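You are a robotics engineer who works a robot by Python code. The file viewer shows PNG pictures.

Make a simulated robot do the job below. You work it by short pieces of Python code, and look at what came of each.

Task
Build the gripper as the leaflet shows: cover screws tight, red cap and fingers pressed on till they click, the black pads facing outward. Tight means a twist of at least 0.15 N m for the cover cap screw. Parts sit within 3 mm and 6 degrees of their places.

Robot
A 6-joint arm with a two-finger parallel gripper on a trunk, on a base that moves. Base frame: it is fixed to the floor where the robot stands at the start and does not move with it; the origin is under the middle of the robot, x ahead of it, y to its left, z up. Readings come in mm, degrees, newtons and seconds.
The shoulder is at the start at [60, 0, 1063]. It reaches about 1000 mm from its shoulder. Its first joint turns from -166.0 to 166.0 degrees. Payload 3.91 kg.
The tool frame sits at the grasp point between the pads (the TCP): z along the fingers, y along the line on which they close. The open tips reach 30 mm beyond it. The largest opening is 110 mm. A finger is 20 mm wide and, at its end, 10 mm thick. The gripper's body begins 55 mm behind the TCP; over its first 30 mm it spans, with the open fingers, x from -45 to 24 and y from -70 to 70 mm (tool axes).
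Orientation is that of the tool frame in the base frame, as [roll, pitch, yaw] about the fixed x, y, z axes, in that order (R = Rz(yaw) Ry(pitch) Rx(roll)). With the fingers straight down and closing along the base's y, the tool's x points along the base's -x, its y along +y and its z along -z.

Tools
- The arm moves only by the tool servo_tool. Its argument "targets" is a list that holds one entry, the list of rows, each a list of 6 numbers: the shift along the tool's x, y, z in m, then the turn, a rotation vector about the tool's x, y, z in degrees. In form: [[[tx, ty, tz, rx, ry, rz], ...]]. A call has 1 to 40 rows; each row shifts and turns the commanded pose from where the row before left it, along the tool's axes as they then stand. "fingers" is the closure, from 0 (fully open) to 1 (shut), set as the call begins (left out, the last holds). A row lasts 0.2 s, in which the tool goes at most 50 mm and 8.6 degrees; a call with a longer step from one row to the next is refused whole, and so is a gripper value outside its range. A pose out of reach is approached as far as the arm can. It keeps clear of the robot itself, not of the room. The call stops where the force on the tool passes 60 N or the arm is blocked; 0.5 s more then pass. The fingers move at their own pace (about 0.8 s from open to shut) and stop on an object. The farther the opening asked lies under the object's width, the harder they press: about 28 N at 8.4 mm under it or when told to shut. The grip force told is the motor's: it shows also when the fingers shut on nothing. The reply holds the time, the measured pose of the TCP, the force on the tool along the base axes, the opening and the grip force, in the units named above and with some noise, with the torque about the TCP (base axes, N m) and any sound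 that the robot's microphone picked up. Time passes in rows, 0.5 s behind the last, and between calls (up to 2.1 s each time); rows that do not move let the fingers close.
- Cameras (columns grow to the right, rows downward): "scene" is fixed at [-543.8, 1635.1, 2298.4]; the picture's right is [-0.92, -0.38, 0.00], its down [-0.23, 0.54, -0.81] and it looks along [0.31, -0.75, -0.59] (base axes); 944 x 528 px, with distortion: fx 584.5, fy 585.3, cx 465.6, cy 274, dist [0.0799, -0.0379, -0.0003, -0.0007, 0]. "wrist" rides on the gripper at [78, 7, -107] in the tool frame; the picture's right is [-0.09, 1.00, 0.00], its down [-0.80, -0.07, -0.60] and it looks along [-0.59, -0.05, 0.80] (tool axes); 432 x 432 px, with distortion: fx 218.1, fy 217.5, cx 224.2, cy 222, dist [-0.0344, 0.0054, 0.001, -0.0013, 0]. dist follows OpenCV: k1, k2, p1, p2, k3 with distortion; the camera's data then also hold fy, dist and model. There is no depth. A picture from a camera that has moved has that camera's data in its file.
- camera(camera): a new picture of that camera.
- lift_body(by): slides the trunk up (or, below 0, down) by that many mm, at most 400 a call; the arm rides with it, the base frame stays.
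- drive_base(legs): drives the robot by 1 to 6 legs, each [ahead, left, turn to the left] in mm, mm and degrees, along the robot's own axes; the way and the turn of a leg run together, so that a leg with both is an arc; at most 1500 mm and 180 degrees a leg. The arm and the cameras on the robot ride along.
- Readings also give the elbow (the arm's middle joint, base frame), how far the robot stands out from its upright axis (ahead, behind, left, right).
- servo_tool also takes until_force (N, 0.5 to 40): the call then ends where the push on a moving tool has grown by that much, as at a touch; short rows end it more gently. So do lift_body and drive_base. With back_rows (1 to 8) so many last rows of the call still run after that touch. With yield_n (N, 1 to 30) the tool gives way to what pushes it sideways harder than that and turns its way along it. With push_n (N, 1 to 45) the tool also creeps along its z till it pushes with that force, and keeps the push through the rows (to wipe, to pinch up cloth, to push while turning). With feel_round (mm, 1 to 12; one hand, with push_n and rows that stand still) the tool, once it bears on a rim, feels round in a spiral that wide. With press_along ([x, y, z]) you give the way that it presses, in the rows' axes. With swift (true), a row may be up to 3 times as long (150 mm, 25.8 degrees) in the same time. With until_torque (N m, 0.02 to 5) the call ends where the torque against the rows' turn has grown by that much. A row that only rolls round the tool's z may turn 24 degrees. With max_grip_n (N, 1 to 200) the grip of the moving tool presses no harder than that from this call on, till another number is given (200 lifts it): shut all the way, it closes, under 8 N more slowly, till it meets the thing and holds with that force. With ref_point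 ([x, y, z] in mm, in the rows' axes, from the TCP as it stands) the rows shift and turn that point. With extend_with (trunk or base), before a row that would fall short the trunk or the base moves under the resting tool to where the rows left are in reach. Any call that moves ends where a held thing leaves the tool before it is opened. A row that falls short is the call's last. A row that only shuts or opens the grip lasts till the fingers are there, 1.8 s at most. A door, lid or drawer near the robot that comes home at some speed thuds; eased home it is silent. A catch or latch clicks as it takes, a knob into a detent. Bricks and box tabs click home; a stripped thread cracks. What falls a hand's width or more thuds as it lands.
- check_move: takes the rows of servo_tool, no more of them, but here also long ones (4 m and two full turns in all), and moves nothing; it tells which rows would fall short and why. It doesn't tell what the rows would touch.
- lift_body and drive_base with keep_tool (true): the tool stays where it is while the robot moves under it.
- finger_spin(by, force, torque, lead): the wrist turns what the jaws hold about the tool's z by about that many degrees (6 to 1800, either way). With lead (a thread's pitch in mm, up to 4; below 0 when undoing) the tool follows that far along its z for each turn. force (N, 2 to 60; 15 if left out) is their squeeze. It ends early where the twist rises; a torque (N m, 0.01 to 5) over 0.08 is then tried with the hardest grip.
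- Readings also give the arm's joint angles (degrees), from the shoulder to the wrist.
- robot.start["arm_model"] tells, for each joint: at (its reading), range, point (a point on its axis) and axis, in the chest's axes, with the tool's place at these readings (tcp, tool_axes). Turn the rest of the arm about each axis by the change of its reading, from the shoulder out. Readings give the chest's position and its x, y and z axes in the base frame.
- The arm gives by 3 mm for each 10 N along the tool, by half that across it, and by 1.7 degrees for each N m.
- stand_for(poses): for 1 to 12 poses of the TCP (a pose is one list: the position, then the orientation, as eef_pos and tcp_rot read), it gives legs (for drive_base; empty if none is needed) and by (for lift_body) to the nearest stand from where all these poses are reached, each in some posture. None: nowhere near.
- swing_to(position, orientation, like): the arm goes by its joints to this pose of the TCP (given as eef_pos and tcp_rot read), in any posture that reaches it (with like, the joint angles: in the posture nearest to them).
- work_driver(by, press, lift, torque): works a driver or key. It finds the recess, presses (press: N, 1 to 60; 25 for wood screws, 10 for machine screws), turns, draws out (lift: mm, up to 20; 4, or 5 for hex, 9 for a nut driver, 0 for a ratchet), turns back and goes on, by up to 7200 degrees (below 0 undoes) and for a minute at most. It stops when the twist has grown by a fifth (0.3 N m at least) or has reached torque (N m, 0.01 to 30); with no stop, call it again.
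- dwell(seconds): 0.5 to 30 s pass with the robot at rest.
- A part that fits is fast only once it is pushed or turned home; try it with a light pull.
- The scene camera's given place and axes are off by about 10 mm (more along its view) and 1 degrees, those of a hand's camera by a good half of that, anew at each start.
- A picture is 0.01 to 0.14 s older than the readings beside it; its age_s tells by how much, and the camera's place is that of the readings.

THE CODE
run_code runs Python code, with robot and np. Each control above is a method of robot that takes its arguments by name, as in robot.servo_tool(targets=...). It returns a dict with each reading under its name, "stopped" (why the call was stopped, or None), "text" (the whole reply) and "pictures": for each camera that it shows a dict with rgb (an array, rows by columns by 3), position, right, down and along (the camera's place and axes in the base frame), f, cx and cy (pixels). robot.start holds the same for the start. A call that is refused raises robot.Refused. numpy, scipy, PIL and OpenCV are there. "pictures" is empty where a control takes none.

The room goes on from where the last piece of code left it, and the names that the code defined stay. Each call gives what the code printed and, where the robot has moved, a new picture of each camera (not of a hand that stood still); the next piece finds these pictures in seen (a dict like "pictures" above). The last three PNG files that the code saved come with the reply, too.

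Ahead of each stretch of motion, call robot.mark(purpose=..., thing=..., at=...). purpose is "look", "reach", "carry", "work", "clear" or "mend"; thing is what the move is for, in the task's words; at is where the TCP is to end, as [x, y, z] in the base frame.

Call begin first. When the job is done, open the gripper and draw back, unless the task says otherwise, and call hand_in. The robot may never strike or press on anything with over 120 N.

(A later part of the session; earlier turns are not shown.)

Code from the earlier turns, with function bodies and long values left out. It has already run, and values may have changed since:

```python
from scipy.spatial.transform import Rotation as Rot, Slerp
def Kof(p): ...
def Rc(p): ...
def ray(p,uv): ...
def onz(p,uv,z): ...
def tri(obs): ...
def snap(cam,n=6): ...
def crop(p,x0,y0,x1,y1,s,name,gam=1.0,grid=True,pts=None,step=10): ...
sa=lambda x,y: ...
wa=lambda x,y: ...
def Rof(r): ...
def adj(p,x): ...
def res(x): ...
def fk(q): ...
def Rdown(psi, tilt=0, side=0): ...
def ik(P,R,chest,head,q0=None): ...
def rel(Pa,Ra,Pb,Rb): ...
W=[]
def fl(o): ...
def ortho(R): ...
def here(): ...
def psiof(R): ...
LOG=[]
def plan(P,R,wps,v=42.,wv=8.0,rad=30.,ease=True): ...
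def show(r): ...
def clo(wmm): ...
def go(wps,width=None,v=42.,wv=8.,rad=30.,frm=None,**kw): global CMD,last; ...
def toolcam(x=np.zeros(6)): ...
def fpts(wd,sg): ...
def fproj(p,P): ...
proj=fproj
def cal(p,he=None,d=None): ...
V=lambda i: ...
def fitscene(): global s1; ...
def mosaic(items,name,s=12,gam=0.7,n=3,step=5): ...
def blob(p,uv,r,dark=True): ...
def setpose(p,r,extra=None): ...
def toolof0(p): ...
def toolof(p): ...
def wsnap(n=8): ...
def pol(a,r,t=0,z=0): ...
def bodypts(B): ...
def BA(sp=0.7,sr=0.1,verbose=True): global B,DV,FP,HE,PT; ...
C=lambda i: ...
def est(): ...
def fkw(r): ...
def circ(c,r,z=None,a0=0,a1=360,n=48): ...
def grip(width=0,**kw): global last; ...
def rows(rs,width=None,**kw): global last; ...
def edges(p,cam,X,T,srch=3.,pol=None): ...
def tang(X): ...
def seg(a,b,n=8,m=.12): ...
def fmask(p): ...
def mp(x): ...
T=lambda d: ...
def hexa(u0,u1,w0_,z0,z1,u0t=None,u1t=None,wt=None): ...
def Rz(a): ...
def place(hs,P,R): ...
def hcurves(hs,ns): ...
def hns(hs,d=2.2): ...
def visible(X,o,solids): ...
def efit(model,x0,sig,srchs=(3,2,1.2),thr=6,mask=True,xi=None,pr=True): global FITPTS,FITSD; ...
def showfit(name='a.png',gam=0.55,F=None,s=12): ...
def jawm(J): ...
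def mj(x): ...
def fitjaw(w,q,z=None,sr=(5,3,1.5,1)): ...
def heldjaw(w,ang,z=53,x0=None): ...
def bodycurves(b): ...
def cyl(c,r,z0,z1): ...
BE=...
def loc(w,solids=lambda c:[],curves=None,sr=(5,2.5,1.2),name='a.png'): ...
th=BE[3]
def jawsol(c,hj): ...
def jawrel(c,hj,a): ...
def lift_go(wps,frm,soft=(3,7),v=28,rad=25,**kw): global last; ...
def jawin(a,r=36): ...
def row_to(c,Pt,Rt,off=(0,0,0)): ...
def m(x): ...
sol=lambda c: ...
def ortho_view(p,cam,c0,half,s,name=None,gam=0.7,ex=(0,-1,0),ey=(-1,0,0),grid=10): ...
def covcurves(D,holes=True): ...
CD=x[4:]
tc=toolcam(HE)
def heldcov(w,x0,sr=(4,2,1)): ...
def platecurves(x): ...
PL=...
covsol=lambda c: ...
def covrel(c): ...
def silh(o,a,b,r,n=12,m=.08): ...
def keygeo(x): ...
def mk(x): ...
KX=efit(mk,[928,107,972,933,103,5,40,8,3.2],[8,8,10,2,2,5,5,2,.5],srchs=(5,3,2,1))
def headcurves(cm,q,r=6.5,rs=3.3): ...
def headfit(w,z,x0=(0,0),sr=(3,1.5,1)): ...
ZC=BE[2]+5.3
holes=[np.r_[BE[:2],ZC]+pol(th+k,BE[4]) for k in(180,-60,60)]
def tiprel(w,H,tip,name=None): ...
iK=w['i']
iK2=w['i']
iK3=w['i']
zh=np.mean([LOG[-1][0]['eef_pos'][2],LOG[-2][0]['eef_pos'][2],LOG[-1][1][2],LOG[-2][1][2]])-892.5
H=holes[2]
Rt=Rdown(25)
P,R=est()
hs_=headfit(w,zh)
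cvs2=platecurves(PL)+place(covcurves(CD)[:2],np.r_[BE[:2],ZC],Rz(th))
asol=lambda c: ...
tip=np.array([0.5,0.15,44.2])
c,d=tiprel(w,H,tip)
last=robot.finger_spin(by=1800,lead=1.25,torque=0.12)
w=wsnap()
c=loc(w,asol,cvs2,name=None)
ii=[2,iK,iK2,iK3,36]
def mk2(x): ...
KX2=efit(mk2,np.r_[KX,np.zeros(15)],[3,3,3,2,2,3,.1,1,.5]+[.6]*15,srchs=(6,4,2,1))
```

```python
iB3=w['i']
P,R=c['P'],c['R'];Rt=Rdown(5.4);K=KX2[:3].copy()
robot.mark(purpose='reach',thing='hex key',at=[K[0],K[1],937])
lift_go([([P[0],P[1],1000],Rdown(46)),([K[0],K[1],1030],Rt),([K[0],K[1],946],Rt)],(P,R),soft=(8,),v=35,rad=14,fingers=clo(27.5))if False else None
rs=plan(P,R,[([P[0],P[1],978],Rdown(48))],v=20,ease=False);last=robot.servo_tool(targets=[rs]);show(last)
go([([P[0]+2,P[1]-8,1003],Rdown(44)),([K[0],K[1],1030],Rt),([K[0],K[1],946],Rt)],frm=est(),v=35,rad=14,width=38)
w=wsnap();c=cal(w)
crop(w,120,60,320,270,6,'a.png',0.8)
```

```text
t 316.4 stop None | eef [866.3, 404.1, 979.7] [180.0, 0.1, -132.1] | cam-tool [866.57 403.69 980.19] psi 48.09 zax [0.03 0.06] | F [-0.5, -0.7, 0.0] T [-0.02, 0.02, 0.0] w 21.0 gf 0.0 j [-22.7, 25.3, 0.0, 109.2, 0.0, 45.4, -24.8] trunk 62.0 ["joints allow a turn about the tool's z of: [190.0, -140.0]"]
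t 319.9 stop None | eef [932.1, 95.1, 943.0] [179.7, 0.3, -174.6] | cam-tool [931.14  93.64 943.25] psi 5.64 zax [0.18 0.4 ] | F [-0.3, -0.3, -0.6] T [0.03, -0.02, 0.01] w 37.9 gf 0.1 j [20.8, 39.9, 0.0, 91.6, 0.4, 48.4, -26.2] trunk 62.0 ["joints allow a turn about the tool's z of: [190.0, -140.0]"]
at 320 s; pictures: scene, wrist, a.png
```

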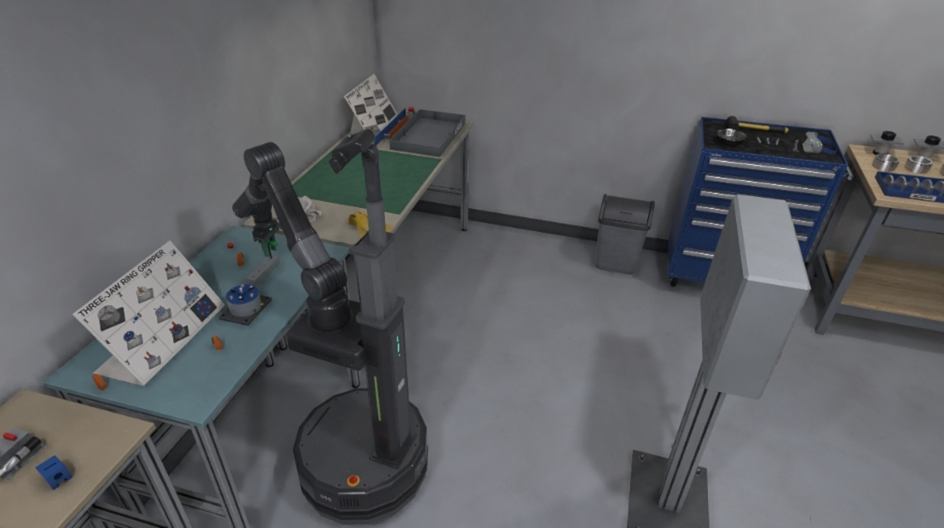

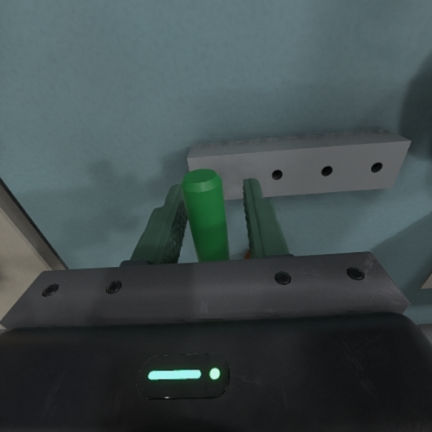

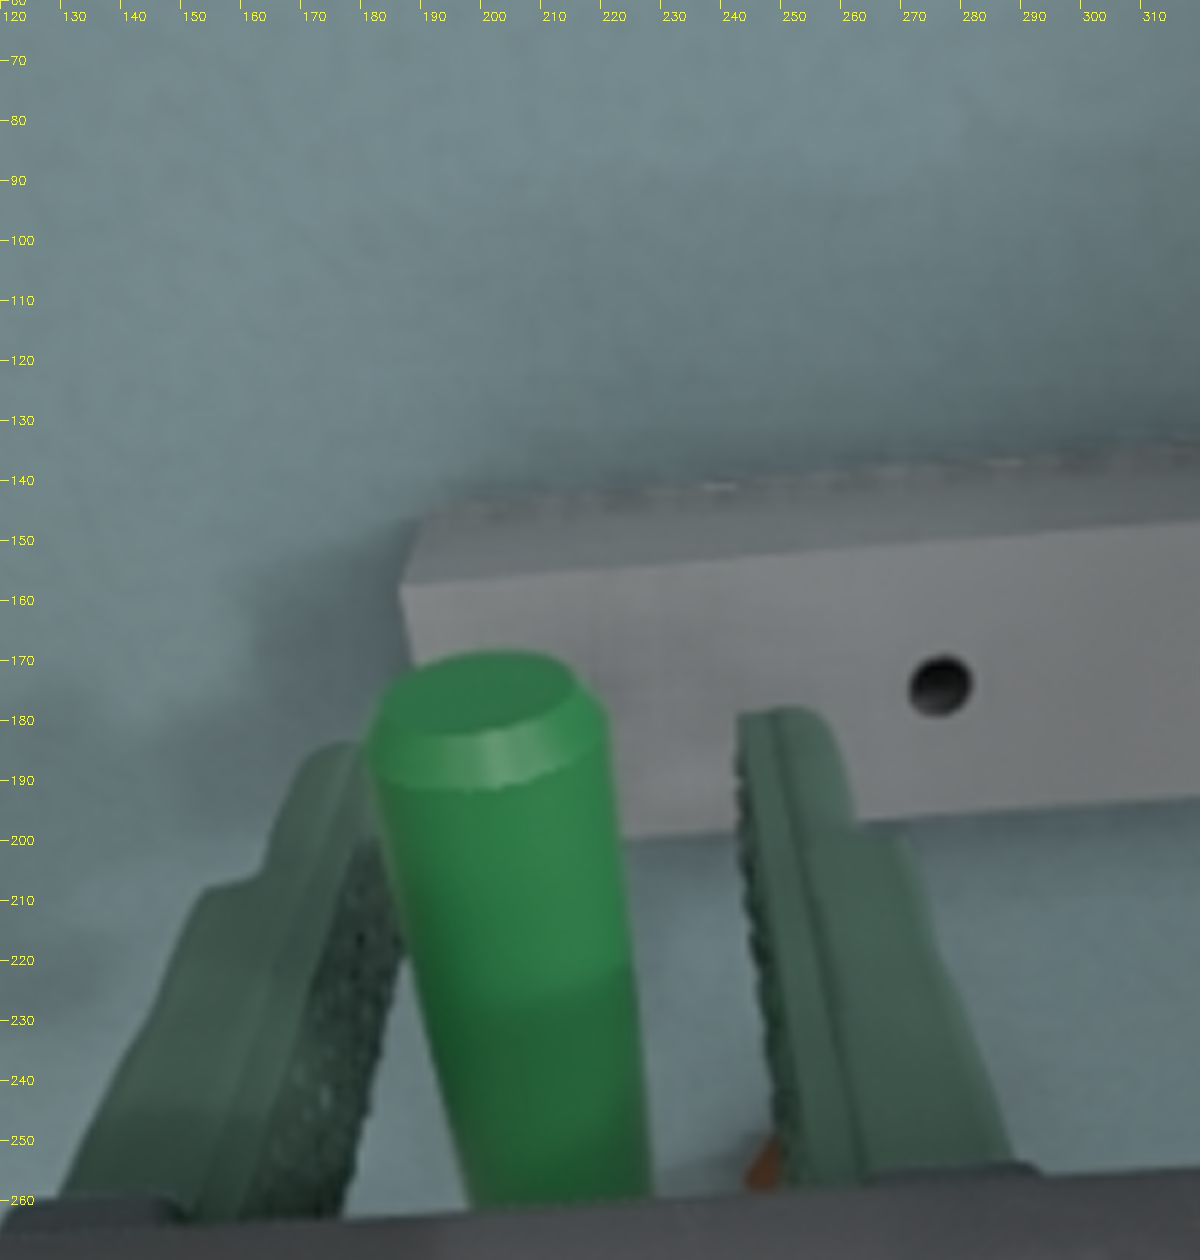

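```python
def blockcurves(x,keyhole=False):
    k=np.array(x[:3]);a=x[3];cs=[circ(k+pol(a,0,t),x[4],n=14) for t in(50,90,130)]
    cs+=[seg(k+pol(a,s*x[5],-x[6]),k+pol(a,s*x[5],130+x[6]),40,.02) for s in(-1,1)]+[seg(k+pol(a,-x[5],t),k+pol(a,x[5],t),10) for t in(-x[6],130+x[6])]
    if keyhole: cs.append(circ(k,3.8,n=14))
    return cs
def handle(hk,cm):
    # hk: handle centre in tool frame, pitch, yaw, end radius
    o=np.array(hk[:3]);Rk=Rot.from_euler('yz',hk[3:5],degrees=True).as_matrix();h,e,z=Rk.T
    an=np.radians(np.linspace(0,360,24,endpoint=False));an2=np.radians(np.linspace(200,350,12))
    return silh(cm['position'],o-h*15,o+h*38,8.85,20,.03)+[o+h*40+hk[5]*(np.outer(np.cos(an),e)+np.outer(np.sin(an),z)),o+h*(40-8.85+hk[5])+8.85*(np.outer(np.cos(an2),e)+np.outer(np.sin(an2),z))]
def hsol(c,hk): return place([np.array([[hk[0]+s*41,hk[1]+10*np.cos(a),hk[2]+10*np.sin(a)] for s in(-1,1) for a in np.arange(12)*np.pi/6])],c['P'],c['R'])
hk=efit(lambda x:[(w,tc,handle(x,tc))],np.r_[c['R'].T@(K-c['P']),0,0,7.1],[2,2,1,.3,1,.5],srchs=(5,3,1.5),mask=False);F1=FITPTS
BK=efit(lambda x:[(w,c,blockcurves(x),hsol(c,hk))],[934.3,94.4,884.5,5.4,4.2,20,20],[2,2,1,.5,.5,1,1],srchs=(4,2,1));showfit(F=F1+FITPTS,s=17,gam=.8)
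print('key hole in tool',c['R'].T@(BK[:3]-c['P']),'handle in base',c['P']+c['R']@hk[:3])
```

```text
fit [ -3.2   -0.86 -19.22   0.04   0.08   6.89] sd [0.18 0.08 0.36 0.27 0.14 0.08] n 59 rms px 0.24
fit [934.74  93.66 884.61   5.34   4.29  20.02  20.05] sd [0.17 0.18 0.33 0.05 0.05 0.06 0.18] n 119 rms px 0.12
key hole in tool [-2.77 -1.35 58.52] handle in base [934.81  93.69 962.35]
at 320 s; pictures: a.png
```

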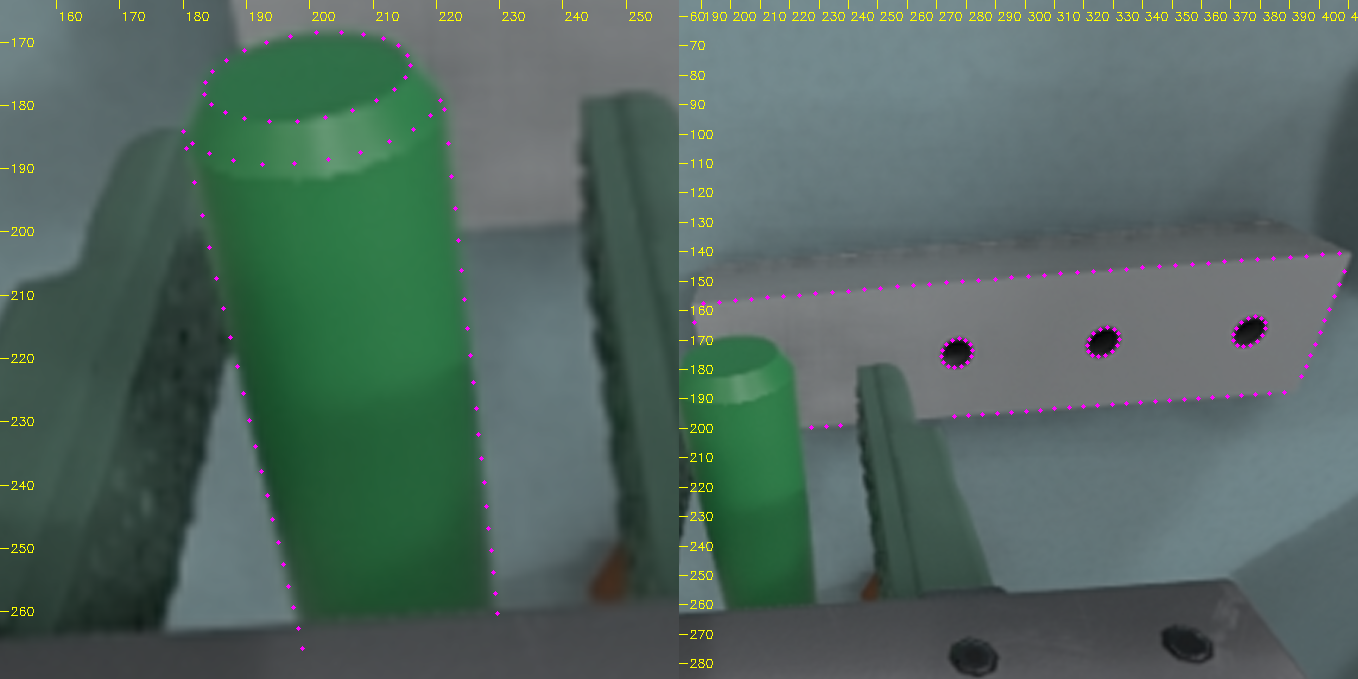

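```python
rw=row_to(c,[BK[0],BK[1],936.3],Rdown(5.35));print(np.array(rw))
rw[0]*=.85;rw[1]*=.85;rw[3]*=.7;rw[4]*=.7
rows([rw],width=28)
def keymeas(w,hk0):
    global hk
    hk=efit(lambda x:[(w,tc,handle(x,tc)[:3])],hk0,[2,2,1,.3,1,.05],srchs=(5,3,1.5),mask=False);F1=FITPTS
    c=loc(w,lambda c:hsol(c,hk),blockcurves(BK),name=None);showfit(F=F1+FITPTS,s=17,gam=.8)
    print('key hole in tool',c['R'].T@(BK[:3]-c['P']));return c
w=wsnap();c=keymeas(w,[0,0,-26,0,0,6.89])
```

```text
[-3.   -1.04  6.83  0.34  0.26  0.17]
t 320.7 stop None | eef [935.2, 94.2, 937.5] [-180.0, -0.2, -174.9] | cam-tool [935.74  93.83 936.25] psi 5.20 zax [-0.25  0.01] | F [-0.5, 0.2, -0.3] T [0.05, -0.04, -0.01] w 27.7 gf 0.0 j [20.5, 40.8, 0.0, 91.2, -0.2, 48.2, -25.1] trunk 62.0 ["joints allow a turn about the tool's z of: [190.0, -140.0]"]
fit [  0.31  -0.2  -24.66  -0.21  -0.31   6.87] sd [0.15 0.08 0.33 0.25 0.13 0.04] n 56 rms px 0.24
fit [ 0.01 -0.   -0.02 -0.65 -0.05  1.33] sd [0.07 0.08 0.05 0.13 0.13 0.26] n 120 rms px 0.12
pose [934.82  93.96 938.2 ] psi 5.13 tilt [-0.22  0.  ]
key hole in tool [-0.1  -0.31 53.6 ]
at 321 s; pictures: scene, wrist, a.png
```

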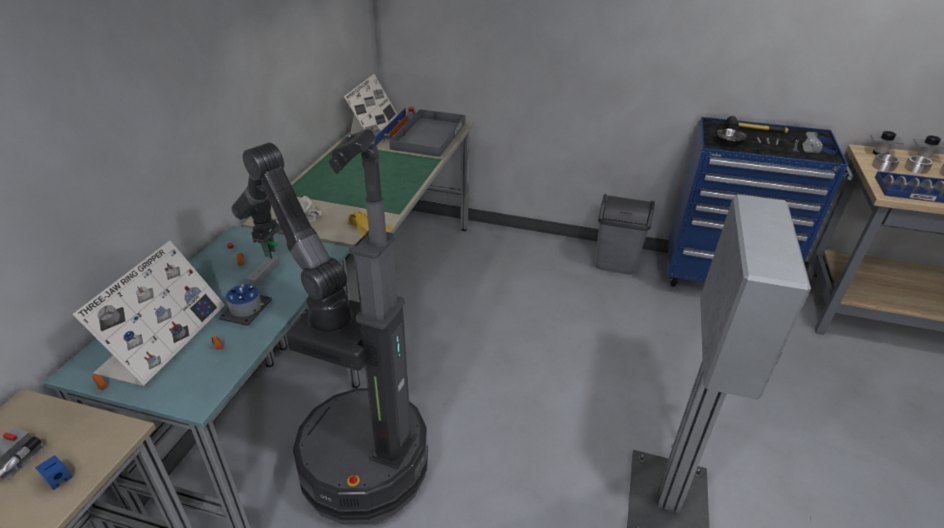

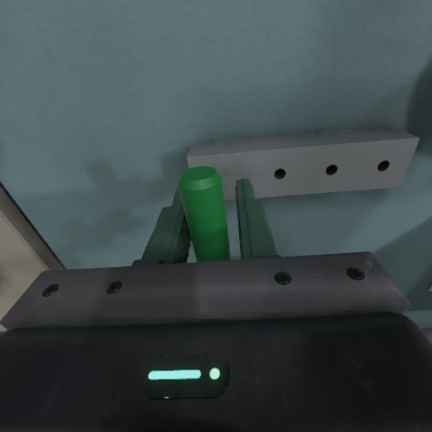

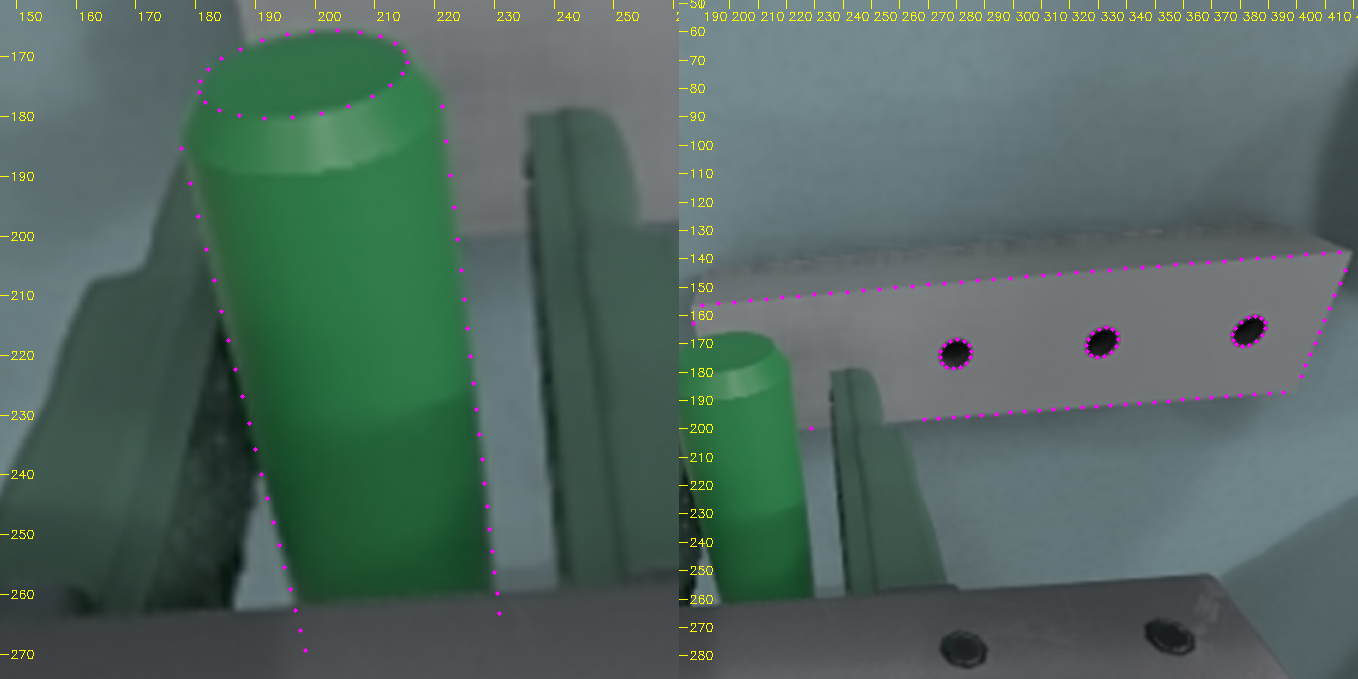

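```python
grip(0)
w=wsnap();c=keymeas(w,hk);keygrasp=(c['P'].copy(),c['R'].copy(),hk.copy());iKG=w['i']
H=holes[1];Rt=Rdown(5.4)
robot.mark(purpose='carry',thing='hex key',at=[H[0],H[1],1025])
rows([[0,0,-3],[0,0,-6]]+[[0,0,-8]]*4,yield_n=1.5)
P,R=est()
go([([P[0]-8,P[1]+30,1035],Rt),([H[0],H[1],1046],Rt),([H[0],H[1],1028],Rt)],frm=(P,R),v=30,rad=20)
w=wsnap();hk=efit(lambda x:[(w,tc,handle(x,tc)[:3])],hk,[2,2,1,.3,1,.05],srchs=(3,1.5),mask=False)
c=loc(w,lambda c:asol(c)+hsol(c,hk),cvs2,name='b.png');print('head in tool',c['R'].T@(H+[0,0,8]-c['P']))
crop(w,190,135,250,185,18,'a.png',0.8,pts=proj(tc,np.vstack([circ([0,-.2,z],3.3,None,-90,90,7) for z in(78,83,88)])),step=5)
```

```text
t 321.5 stop None | eef [935.0, 94.1, 937.5] [-179.9, -0.3, -174.9] | cam-tool [935.51  93.72 936.26] psi 5.21 zax [-0.32  0.06] | F [-1.2, -0.2, 0.3] T [-0.01, -0.02, 0.0] w 16.4 gf 27.1 j [20.5, 40.8, 0.0, 91.1, -0.2, 48.3, -25.1] trunk 62.0 ['mean force: [0.22, -0.25, 0.02]', "joints allow a turn about the tool's z of: [190.0, -140.0]"]
fit [  0.18  -0.05 -24.77  -0.44   0.17   6.85] sd [0.18 0.12 0.42 0.25 0.19 0.04] n 50 rms px 0.31
fit [ 0.03 -0.   -0.03 -0.68 -0.03  1.56] sd [0.07 0.08 0.05 0.13 0.13 0.25] n 121 rms px 0.13
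pose [934.57  93.88 938.44] psi 5.13 tilt [-0.31 -0.01]
key hole in tool [-0.44 -0.25 53.83]
t 323.2 stop None | eef [934.9, 94.4, 978.2] [-179.9, -0.3, -174.9] | cam-tool [935.86  93.24 978.27] psi 5.22 zax [-0.24  0.01] | F [0.6, 0.2, 0.2] T [0.03, 0.0, 0.04] w 16.4 gf 28.5 j [20.5, 36.7, 0.0, 89.6, -0.2, 53.9, -25.2] trunk 62.0 ["joints allow a turn about the tool's z of: [190.0, -140.0]"]
t 326.7 stop None | eef [871.1, 336.3, 1027.0] [179.9, 0.2, -174.8] | cam-tool [ 872.03  334.39 1026.06] psi 5.26 zax [0.11 0.22] | F [-0.3, -0.1, -0.4] T [0.02, 0.01, -0.01] w 16.4 gf 28.4 j [-12.2, 19.3, 0.0, 107.0, 0.1, 53.5, 7.4] trunk 62.0 ["joints allow a turn about the tool's z of: [160.0, -180.0]"]
fit [  0.5    0.17 -25.4   -0.41   0.16   6.86] sd [0.16 0.1  0.36 0.25 0.17 0.04] n 52 rms px 0.30
fit [-0.07  0.07 -0.01  0.15  0.38 -0.69] sd [0.05 0.06 0.05 0.18 0.15 0.18] n 152 rms px 0.23
pose [ 871.71  335.73 1025.84] psi 5.22 tilt [0.08 0.1 ]
head in tool [-0.01 -1.01 92.72]
at 327 s; pictures: scene, wrist, b.png, a.png
```

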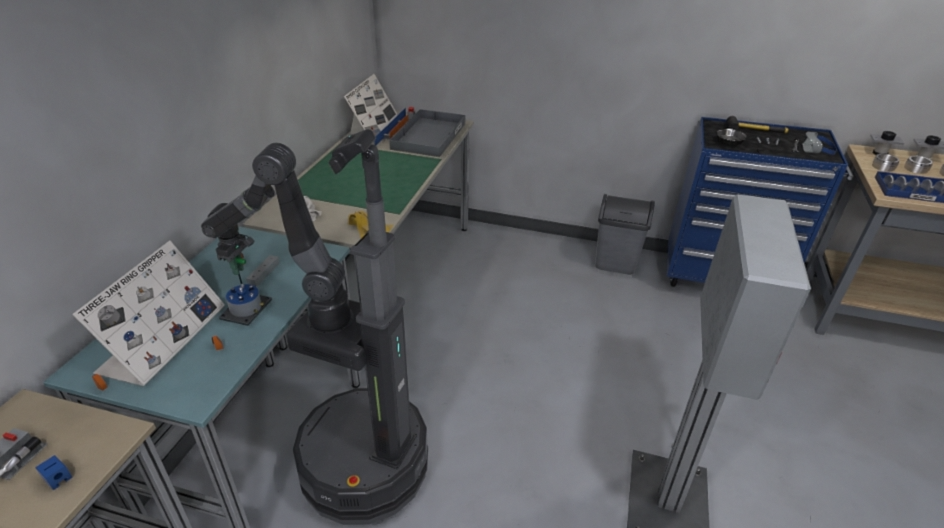

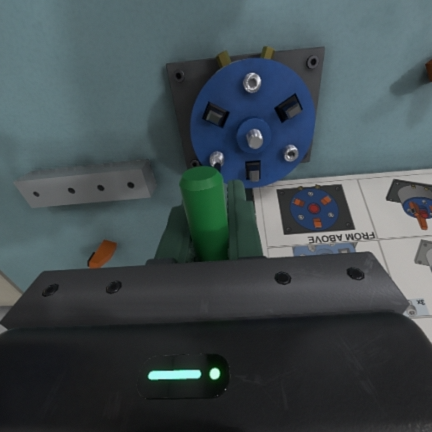

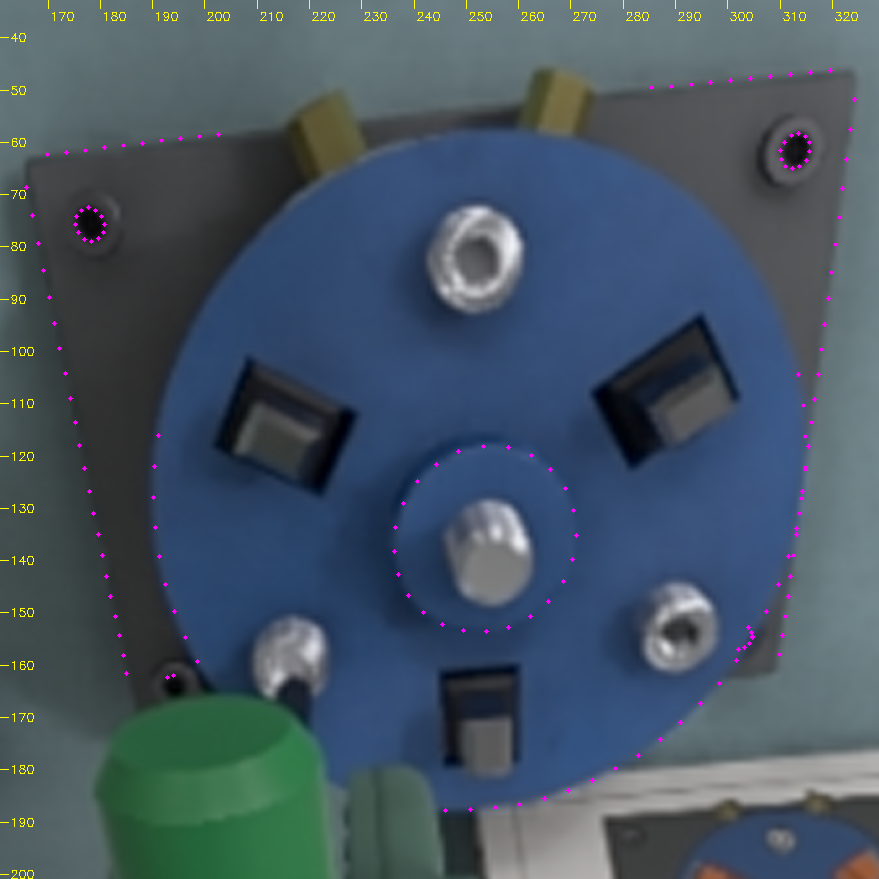

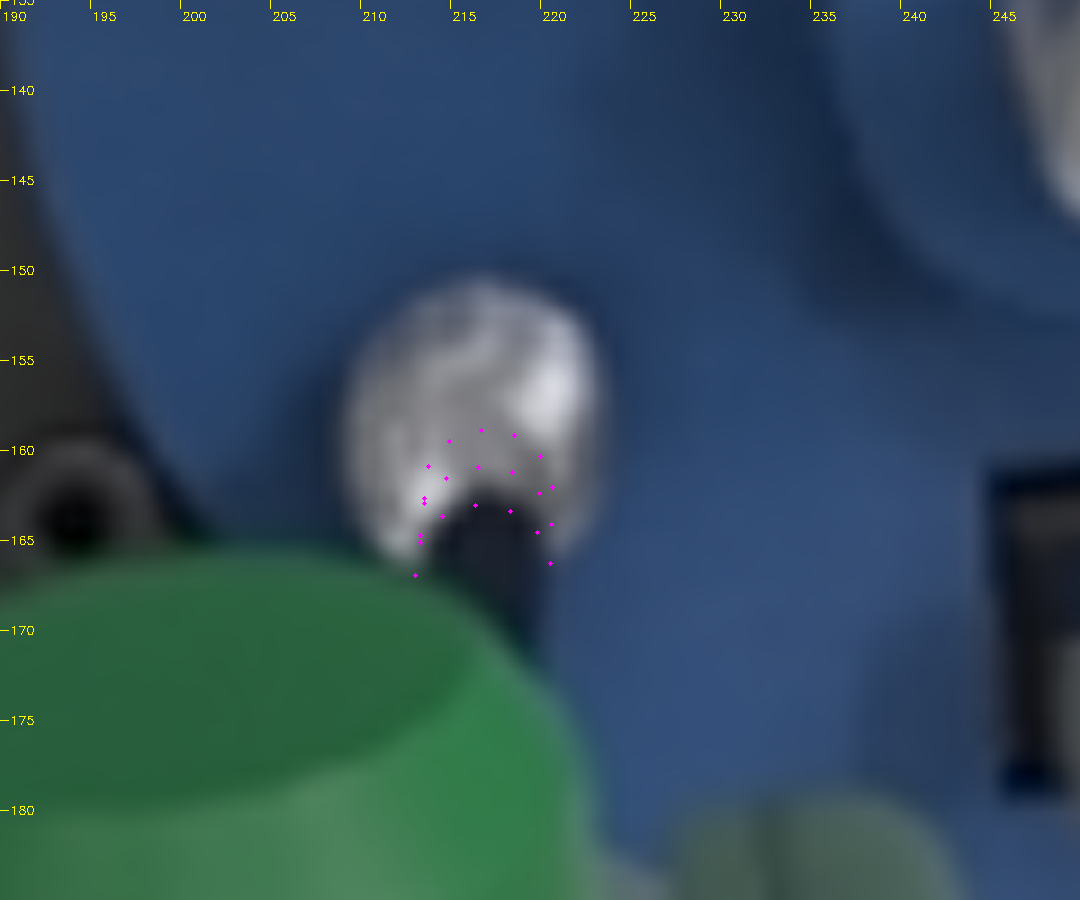

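```python
rows([[0.3,-0.7,3.0]])
robot.mark(purpose='work',thing='cover screw',at=[H[0],H[1],1013])
last=robot.work_driver(by=540,press=10,lift=5,torque=0.3);show(last)
def keylook(H):
    global w,hk,c
    w=wsnap();hk=efit(lambda x:[(w,tc,handle(x,tc)[:3])],hk,[2,2,1,1,1,.05],srchs=(4,2,1.5),mask=False)
    c=loc(w,lambda c:asol(c)+hsol(c,hk),cvs2,name=None);d=c['R'].T@(H+[0,0,8]-c['P']);print('head in tool',d)
    crop(w,190,135,250,185,18,'a.png',0.8,pts=np.vstack([proj(tc,circ([-.6,-.2,84],3.1,None,-90,90,9)),proj(c,circ(H+[0,0,7.5],6.5,n=30))]),step=5);return d
d=keylook(H)
```

```text
t 327.2 stop None | eef [869.3, 334.2, 1024.1] [179.9, 0.2, -174.8] | cam-tool [ 869.61  334.48 1023.69] psi 5.23 zax [0.21 0.29] | F [0.5, 0.2, -1.5] T [0.01, 0.02, 0.02] w 16.4 gf 28.4 j [-12.2, 19.4, 0.0, 107.4, 0.0, 53.0, 7.4] trunk 62.0 ["joints allow a turn about the tool's z of: [160.0, -180.0]"]
t 346.2 stop the twist has grown | eef [871.5, 334.6, 1012.6] [179.9, -0.1, 156.8] | cam-tool [ 872.01  333.83 1012.31] psi -23.12 zax [-0.04  0.21] | F [0.2, 0.2, 1.0] T [-0.01, 0.03, 0.03] w 16.4 gf 27.6 j [-12.1, 21.0, 0.0, 107.6, 0.2, 51.4, 35.6] trunk 62.0 ['turned: 5.0', 'stopped: the twist has grown']
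fit [  0.52   0.16 -26.09  -0.62  -0.07   6.87] sd [0.15 0.11 0.39 0.4  0.17 0.04] n 50 rms px 0.27
fit [-0.01  0.1  -0.01  0.59  0.81 -0.18] sd [0.05 0.06 0.04 0.15 0.12 0.17] n 146 rms px 0.20
pose [ 872.35  335.03 1012.27] psi -23.17 tilt [-0.15  0.16]
head in tool [ 0.05 -0.42 79.15]
at 346 s; pictures: scene, wrist, a.png
```

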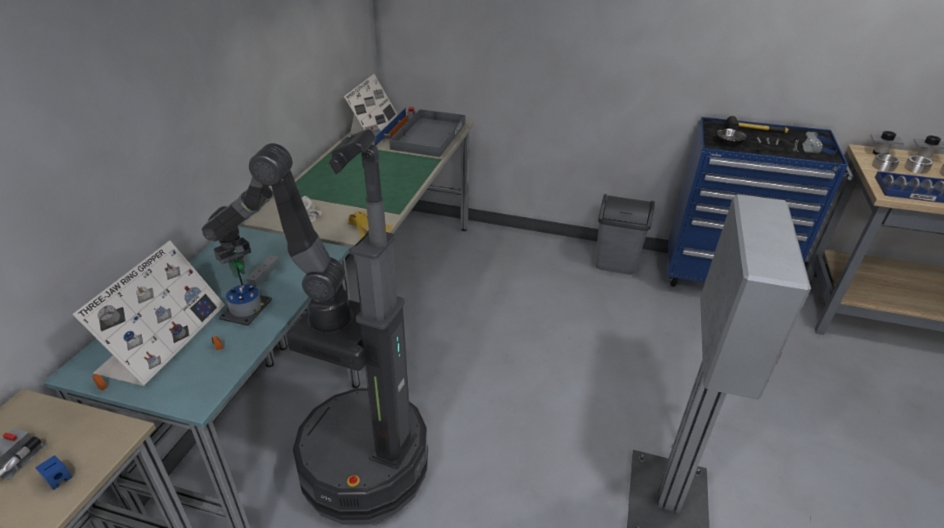

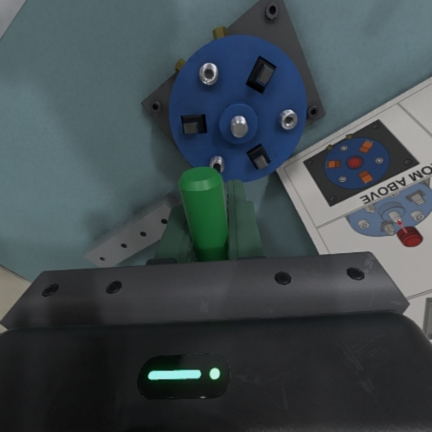

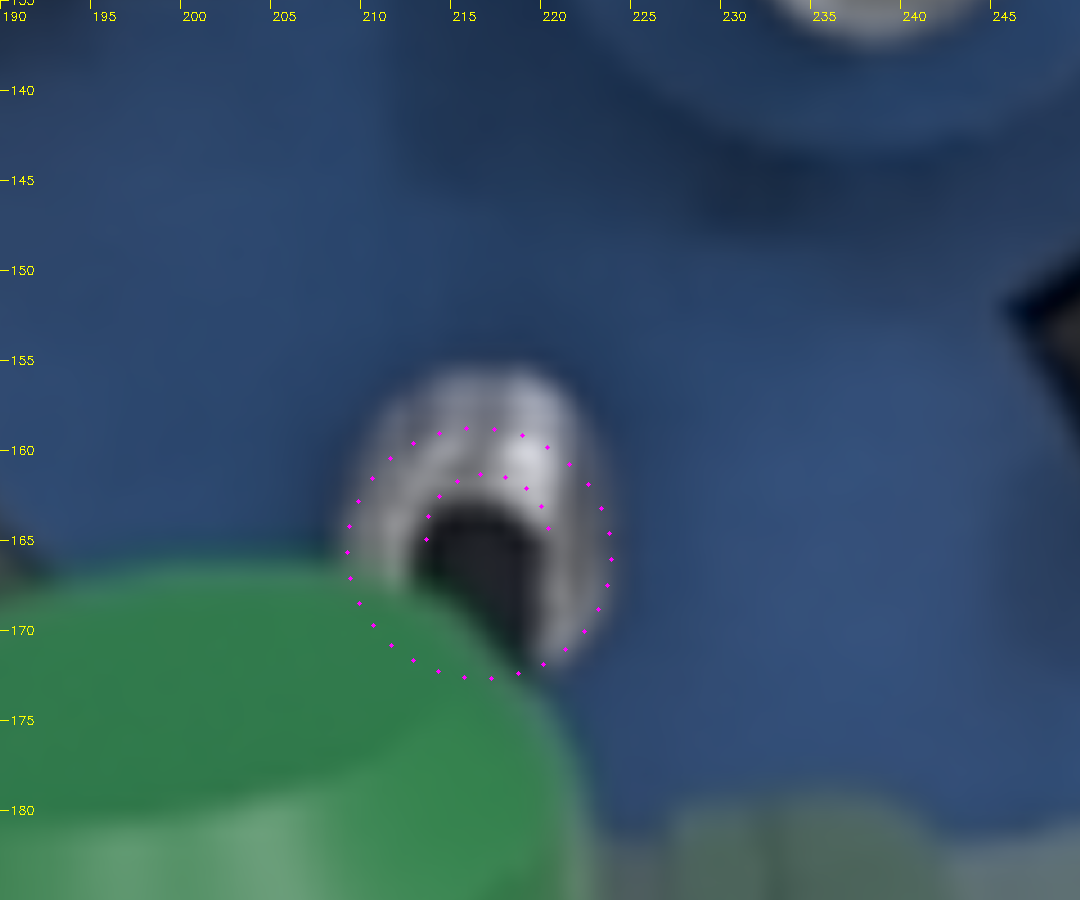

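```python
rows([[0,0,0.15,0,0,1.2]]*12,until_torque=0.25)
print(last['text'])
```

```text
t 348.0 stop stopped in row 7: the torque grew by the amount asked; the commanded pose is now the measured one | eef [871.2, 335.0, 1013.7] [179.5, 0.0, 151.1] | cam-tool [ 872.44  333.37 1012.73] psi -28.82 zax [0.36 0.38] | F [1.0, 0.0, -1.5] T [0.01, -0.06, 0.1] w 16.4 gf 28.4 j [-12.0, 20.8, 0.0, 107.9, 0.3, 50.9, 41.1] trunk 62.0 ["joints allow a turn about the tool's z of: [130.0, -210.0]", 'stopped in row 7: the torque grew by the amount asked; the commanded pose is now the measured one']
t: 348.0
eef_pos: [871.2, 335.0, 1013.7]
tcp_rot: [179.5, 0.0, 151.1]
ft_force: [1.0, 0.0, -1.5]
wrist_torque: [0.01, -0.06, 0.1]
width: 16.4
finger_force: 28.4
joint angles: [-12.0, 20.8, 0.0, 107.9, 0.3, 50.9, 41.1]
elbow: [613.4, 344.2, 1480.6]
joints allow a turn about the tool's z of: [130.0, -210.0]
trunk travel left (down, up): [-478.0, 62.0]
robot x, y, heading: [449.4, 319.0, 0.4]
stands out: [471.0, 280.0, 280.0, 280.0]
chest position: [448.1, 320.0, 1062.7]
chest axes: [[1.0, 0.0074, -0.0008], [-0.0074, 1.0, -0.0002], [0.0008, 0.0002, 1.0]]
stopped in row 7: the torque grew by the amount asked; the commanded pose is now the measured one
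at 348 s; pictures: scene, wrist
```

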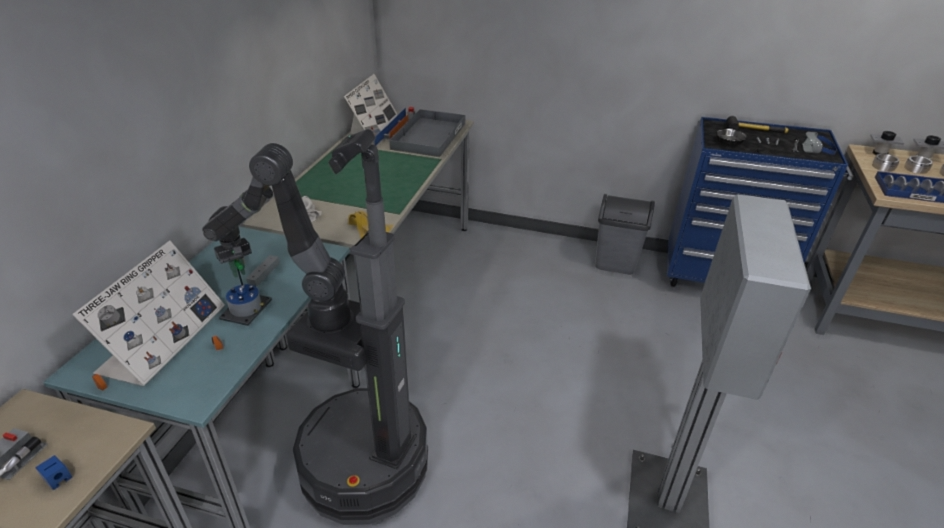

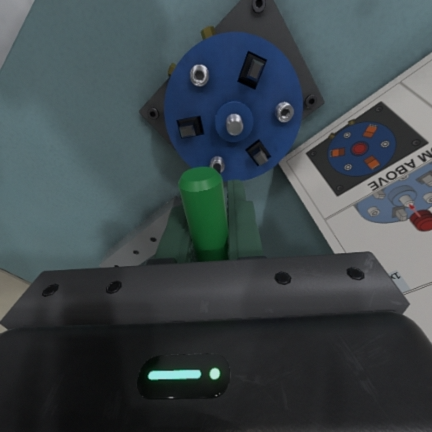

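```python
def key_to(H,ztr,psi):
    global last
    robot.mark(purpose='carry',thing='hex key',at=[H[0],H[1],1022])
    P,R=est();R2=R@Rz(-2.5);Rt=Rdown(psi)
    rs=[[0,0,-.0005,0,0,-2.5],[0,0,-.003,0,0,0],[0,0,-.005,0,0,0]]+plan(P-R[:,2]*8.5,R2,[([P[0],P[1],ztr],Rdown(psiof(R2))),([H[0],H[1],ztr],Rt),([H[0],H[1],1023],Rt)],v=22,rad=8)
    last=robot.servo_tool(targets=[rs]);show(last)
H=holes[2];key_to(H,1036,0);d=keylook(H)
```

```text
t 350.1 stop None | eef [866.0, 402.4, 1022.6] [-179.9, -0.3, 179.7] | cam-tool [ 865.02  402.82 1022.03] psi -0.45 zax [-0.33  0.12] | F [-0.2, 0.8, -1.2] T [0.02, -0.02, 0.0] w 16.4 gf 28.4 j [-22.7, 20.4, 0.0, 106.3, 0.2, 53.6, 23.5] trunk 62.0 ["joints allow a turn about the tool's z of: [150.0, -190.0]"]
fit [  0.45   0.23 -25.86  -0.51  -0.27   6.88] sd [0.17 0.11 0.42 0.4  0.17 0.04] n 51 rms px 0.32
fit [ 0.07  0.08 -0.    1.35  0.84  0.2 ] sd [0.05 0.06 0.04 0.18 0.14 0.18] n 141 rms px 0.20
pose [ 866.86  403.45 1022.52] psi -0.37 tilt [-0.4   0.08]
head in tool [ 0.84  0.05 89.41]
at 350 s; pictures: scene, wrist, a.png
```

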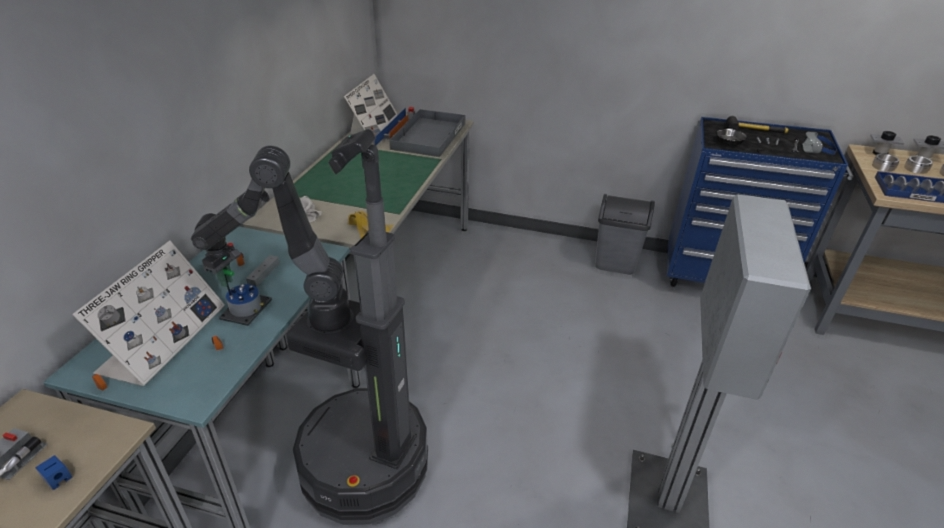

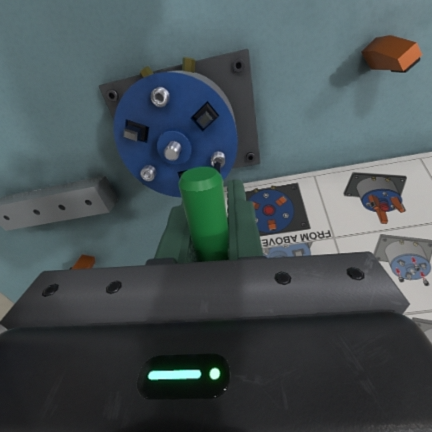

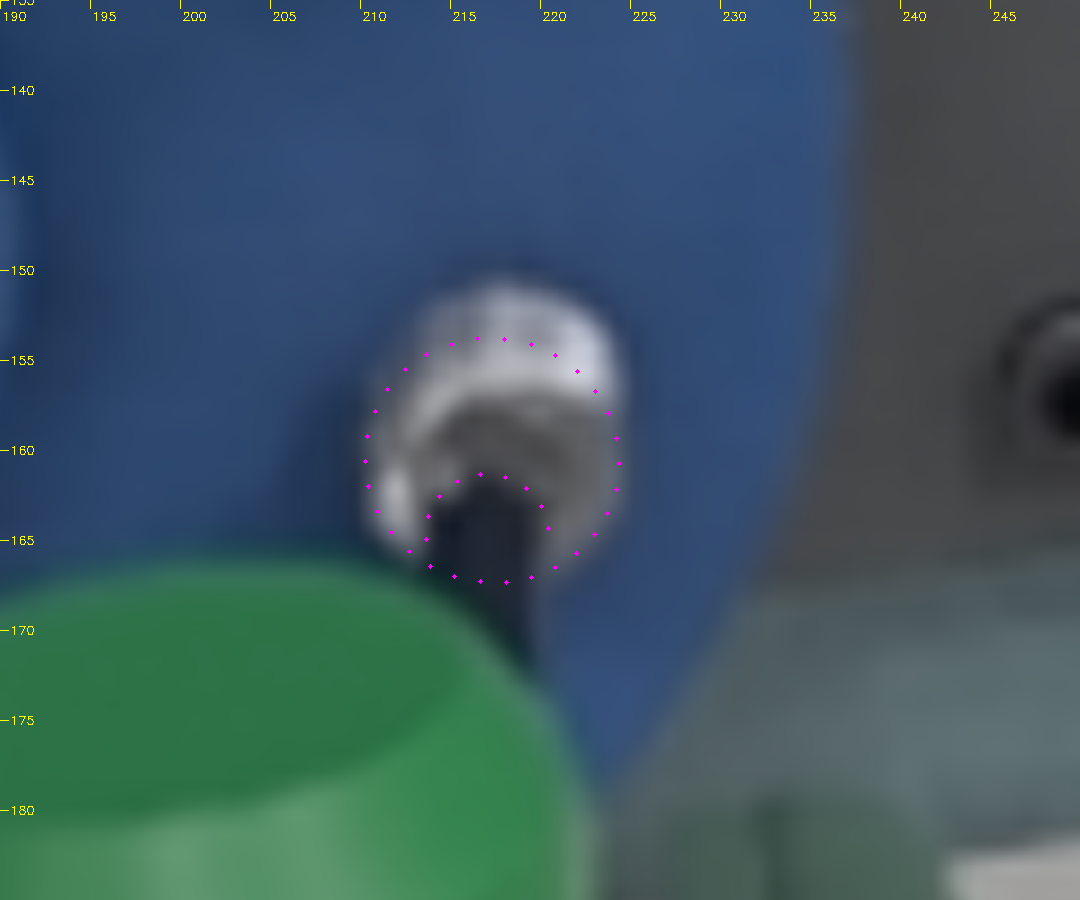

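```python
robot.mark(purpose='work',thing='cover screw',at=[H[0],H[1],1013])
last=robot.work_driver(by=540,press=10,lift=5,torque=0.3);show(last)
d=keylook(H)
```

```text
t 378.1 stop the twist has grown | eef [867.9, 403.9, 1013.0] [-179.7, -1.9, 156.2] | cam-tool [ 867.37  403.48 1011.94] psi -23.62 zax [-1.8   0.55] | F [-1.1, 0.8, 1.1] T [0.08, 0.07, 0.01] w 16.4 gf 28.0 j [-22.2, 22.2, 0.0, 105.7, 1.3, 53.6, 45.6] trunk 62.0 ['turned: 34.0', 'stopped: the twist has grown']
fit [  0.55   0.18 -26.3   -0.8    0.01   6.89] sd [0.15 0.11 0.38 0.39 0.17 0.04] n 50 rms px 0.28
fit [ 0.14  0.03 -0.02  0.4   0.26  0.02] sd [0.06 0.07 0.05 0.18 0.16 0.21] n 111 rms px 0.24
pose [ 868.03  403.95 1012.49] psi -23.73 tilt [-1.86  0.66]
head in tool [-0.45 -1.17 79.41]
at 378 s; pictures: scene, wrist, a.png
```

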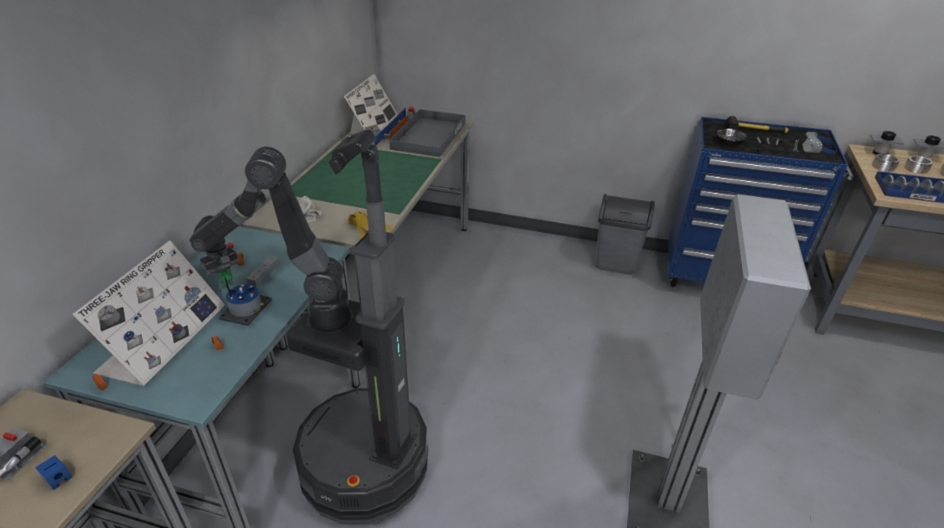

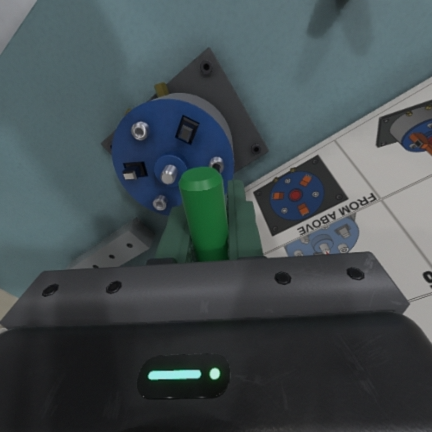

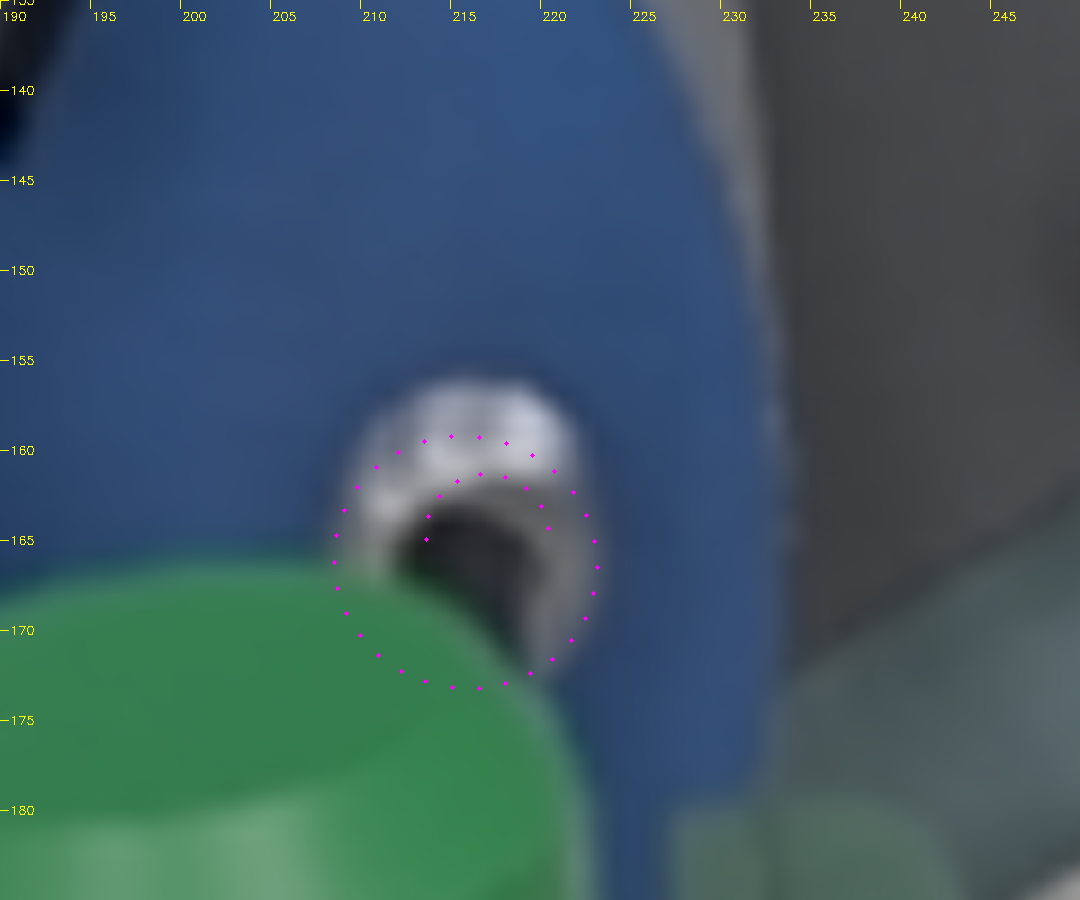

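```python
def key_to(H,ztr,psi,zend=1022):
    global last
    robot.mark(purpose='carry',thing='hex key',at=[H[0],H[1],zend])
    P,R=est();Rt=Rdown(psi);tp=P+R[:,2]*83
    rs=[[0,0,-.003,0,0,0],[0,0,-.005,0,0,0]]+plan(P-R[:,2]*8,R,[([tp[0],tp[1],ztr],Rdown(psiof(R))),([H[0],H[1],ztr],Rt),([H[0],H[1],zend],Rt)],v=22,rad=8)
    last=robot.servo_tool(targets=[rs]);show(last)
H=holes[0];key_to(H,1036,5);d=keylook(H)
```

```text
t 380.3 stop None | eef [810.7, 362.9, 1019.9] [-179.9, 0.1, -175.0] | cam-tool [ 810.27  361.29 1019.56] psi 4.97 zax [0.19 0.16] | F [0.3, -0.6, -0.2] T [0.02, 0.01, 0.01] w 16.4 gf 27.7 j [-19.7, 13.3, 0.0, 116.1, 0.0, 50.4, 15.1] trunk 62.0 ["joints allow a turn about the tool's z of: [150.0, -180.0]"]
fit [  0.48   0.22 -26.21  -0.69   0.04   6.89] sd [0.16 0.11 0.4  0.4  0.17 0.04] n 50 rms px 0.29
fit [ 0.05 -0.04 -0.03  1.64  0.2   0.53] sd [0.07 0.08 0.06 0.23 0.21 0.25] n 101 rms px 0.26
pose [ 812.13  362.3  1020.26] psi 4.95 tilt [0.19 0.09]
head in tool [ 3.17  1.45 87.14]
at 380 s; pictures: scene, wrist, a.png
```

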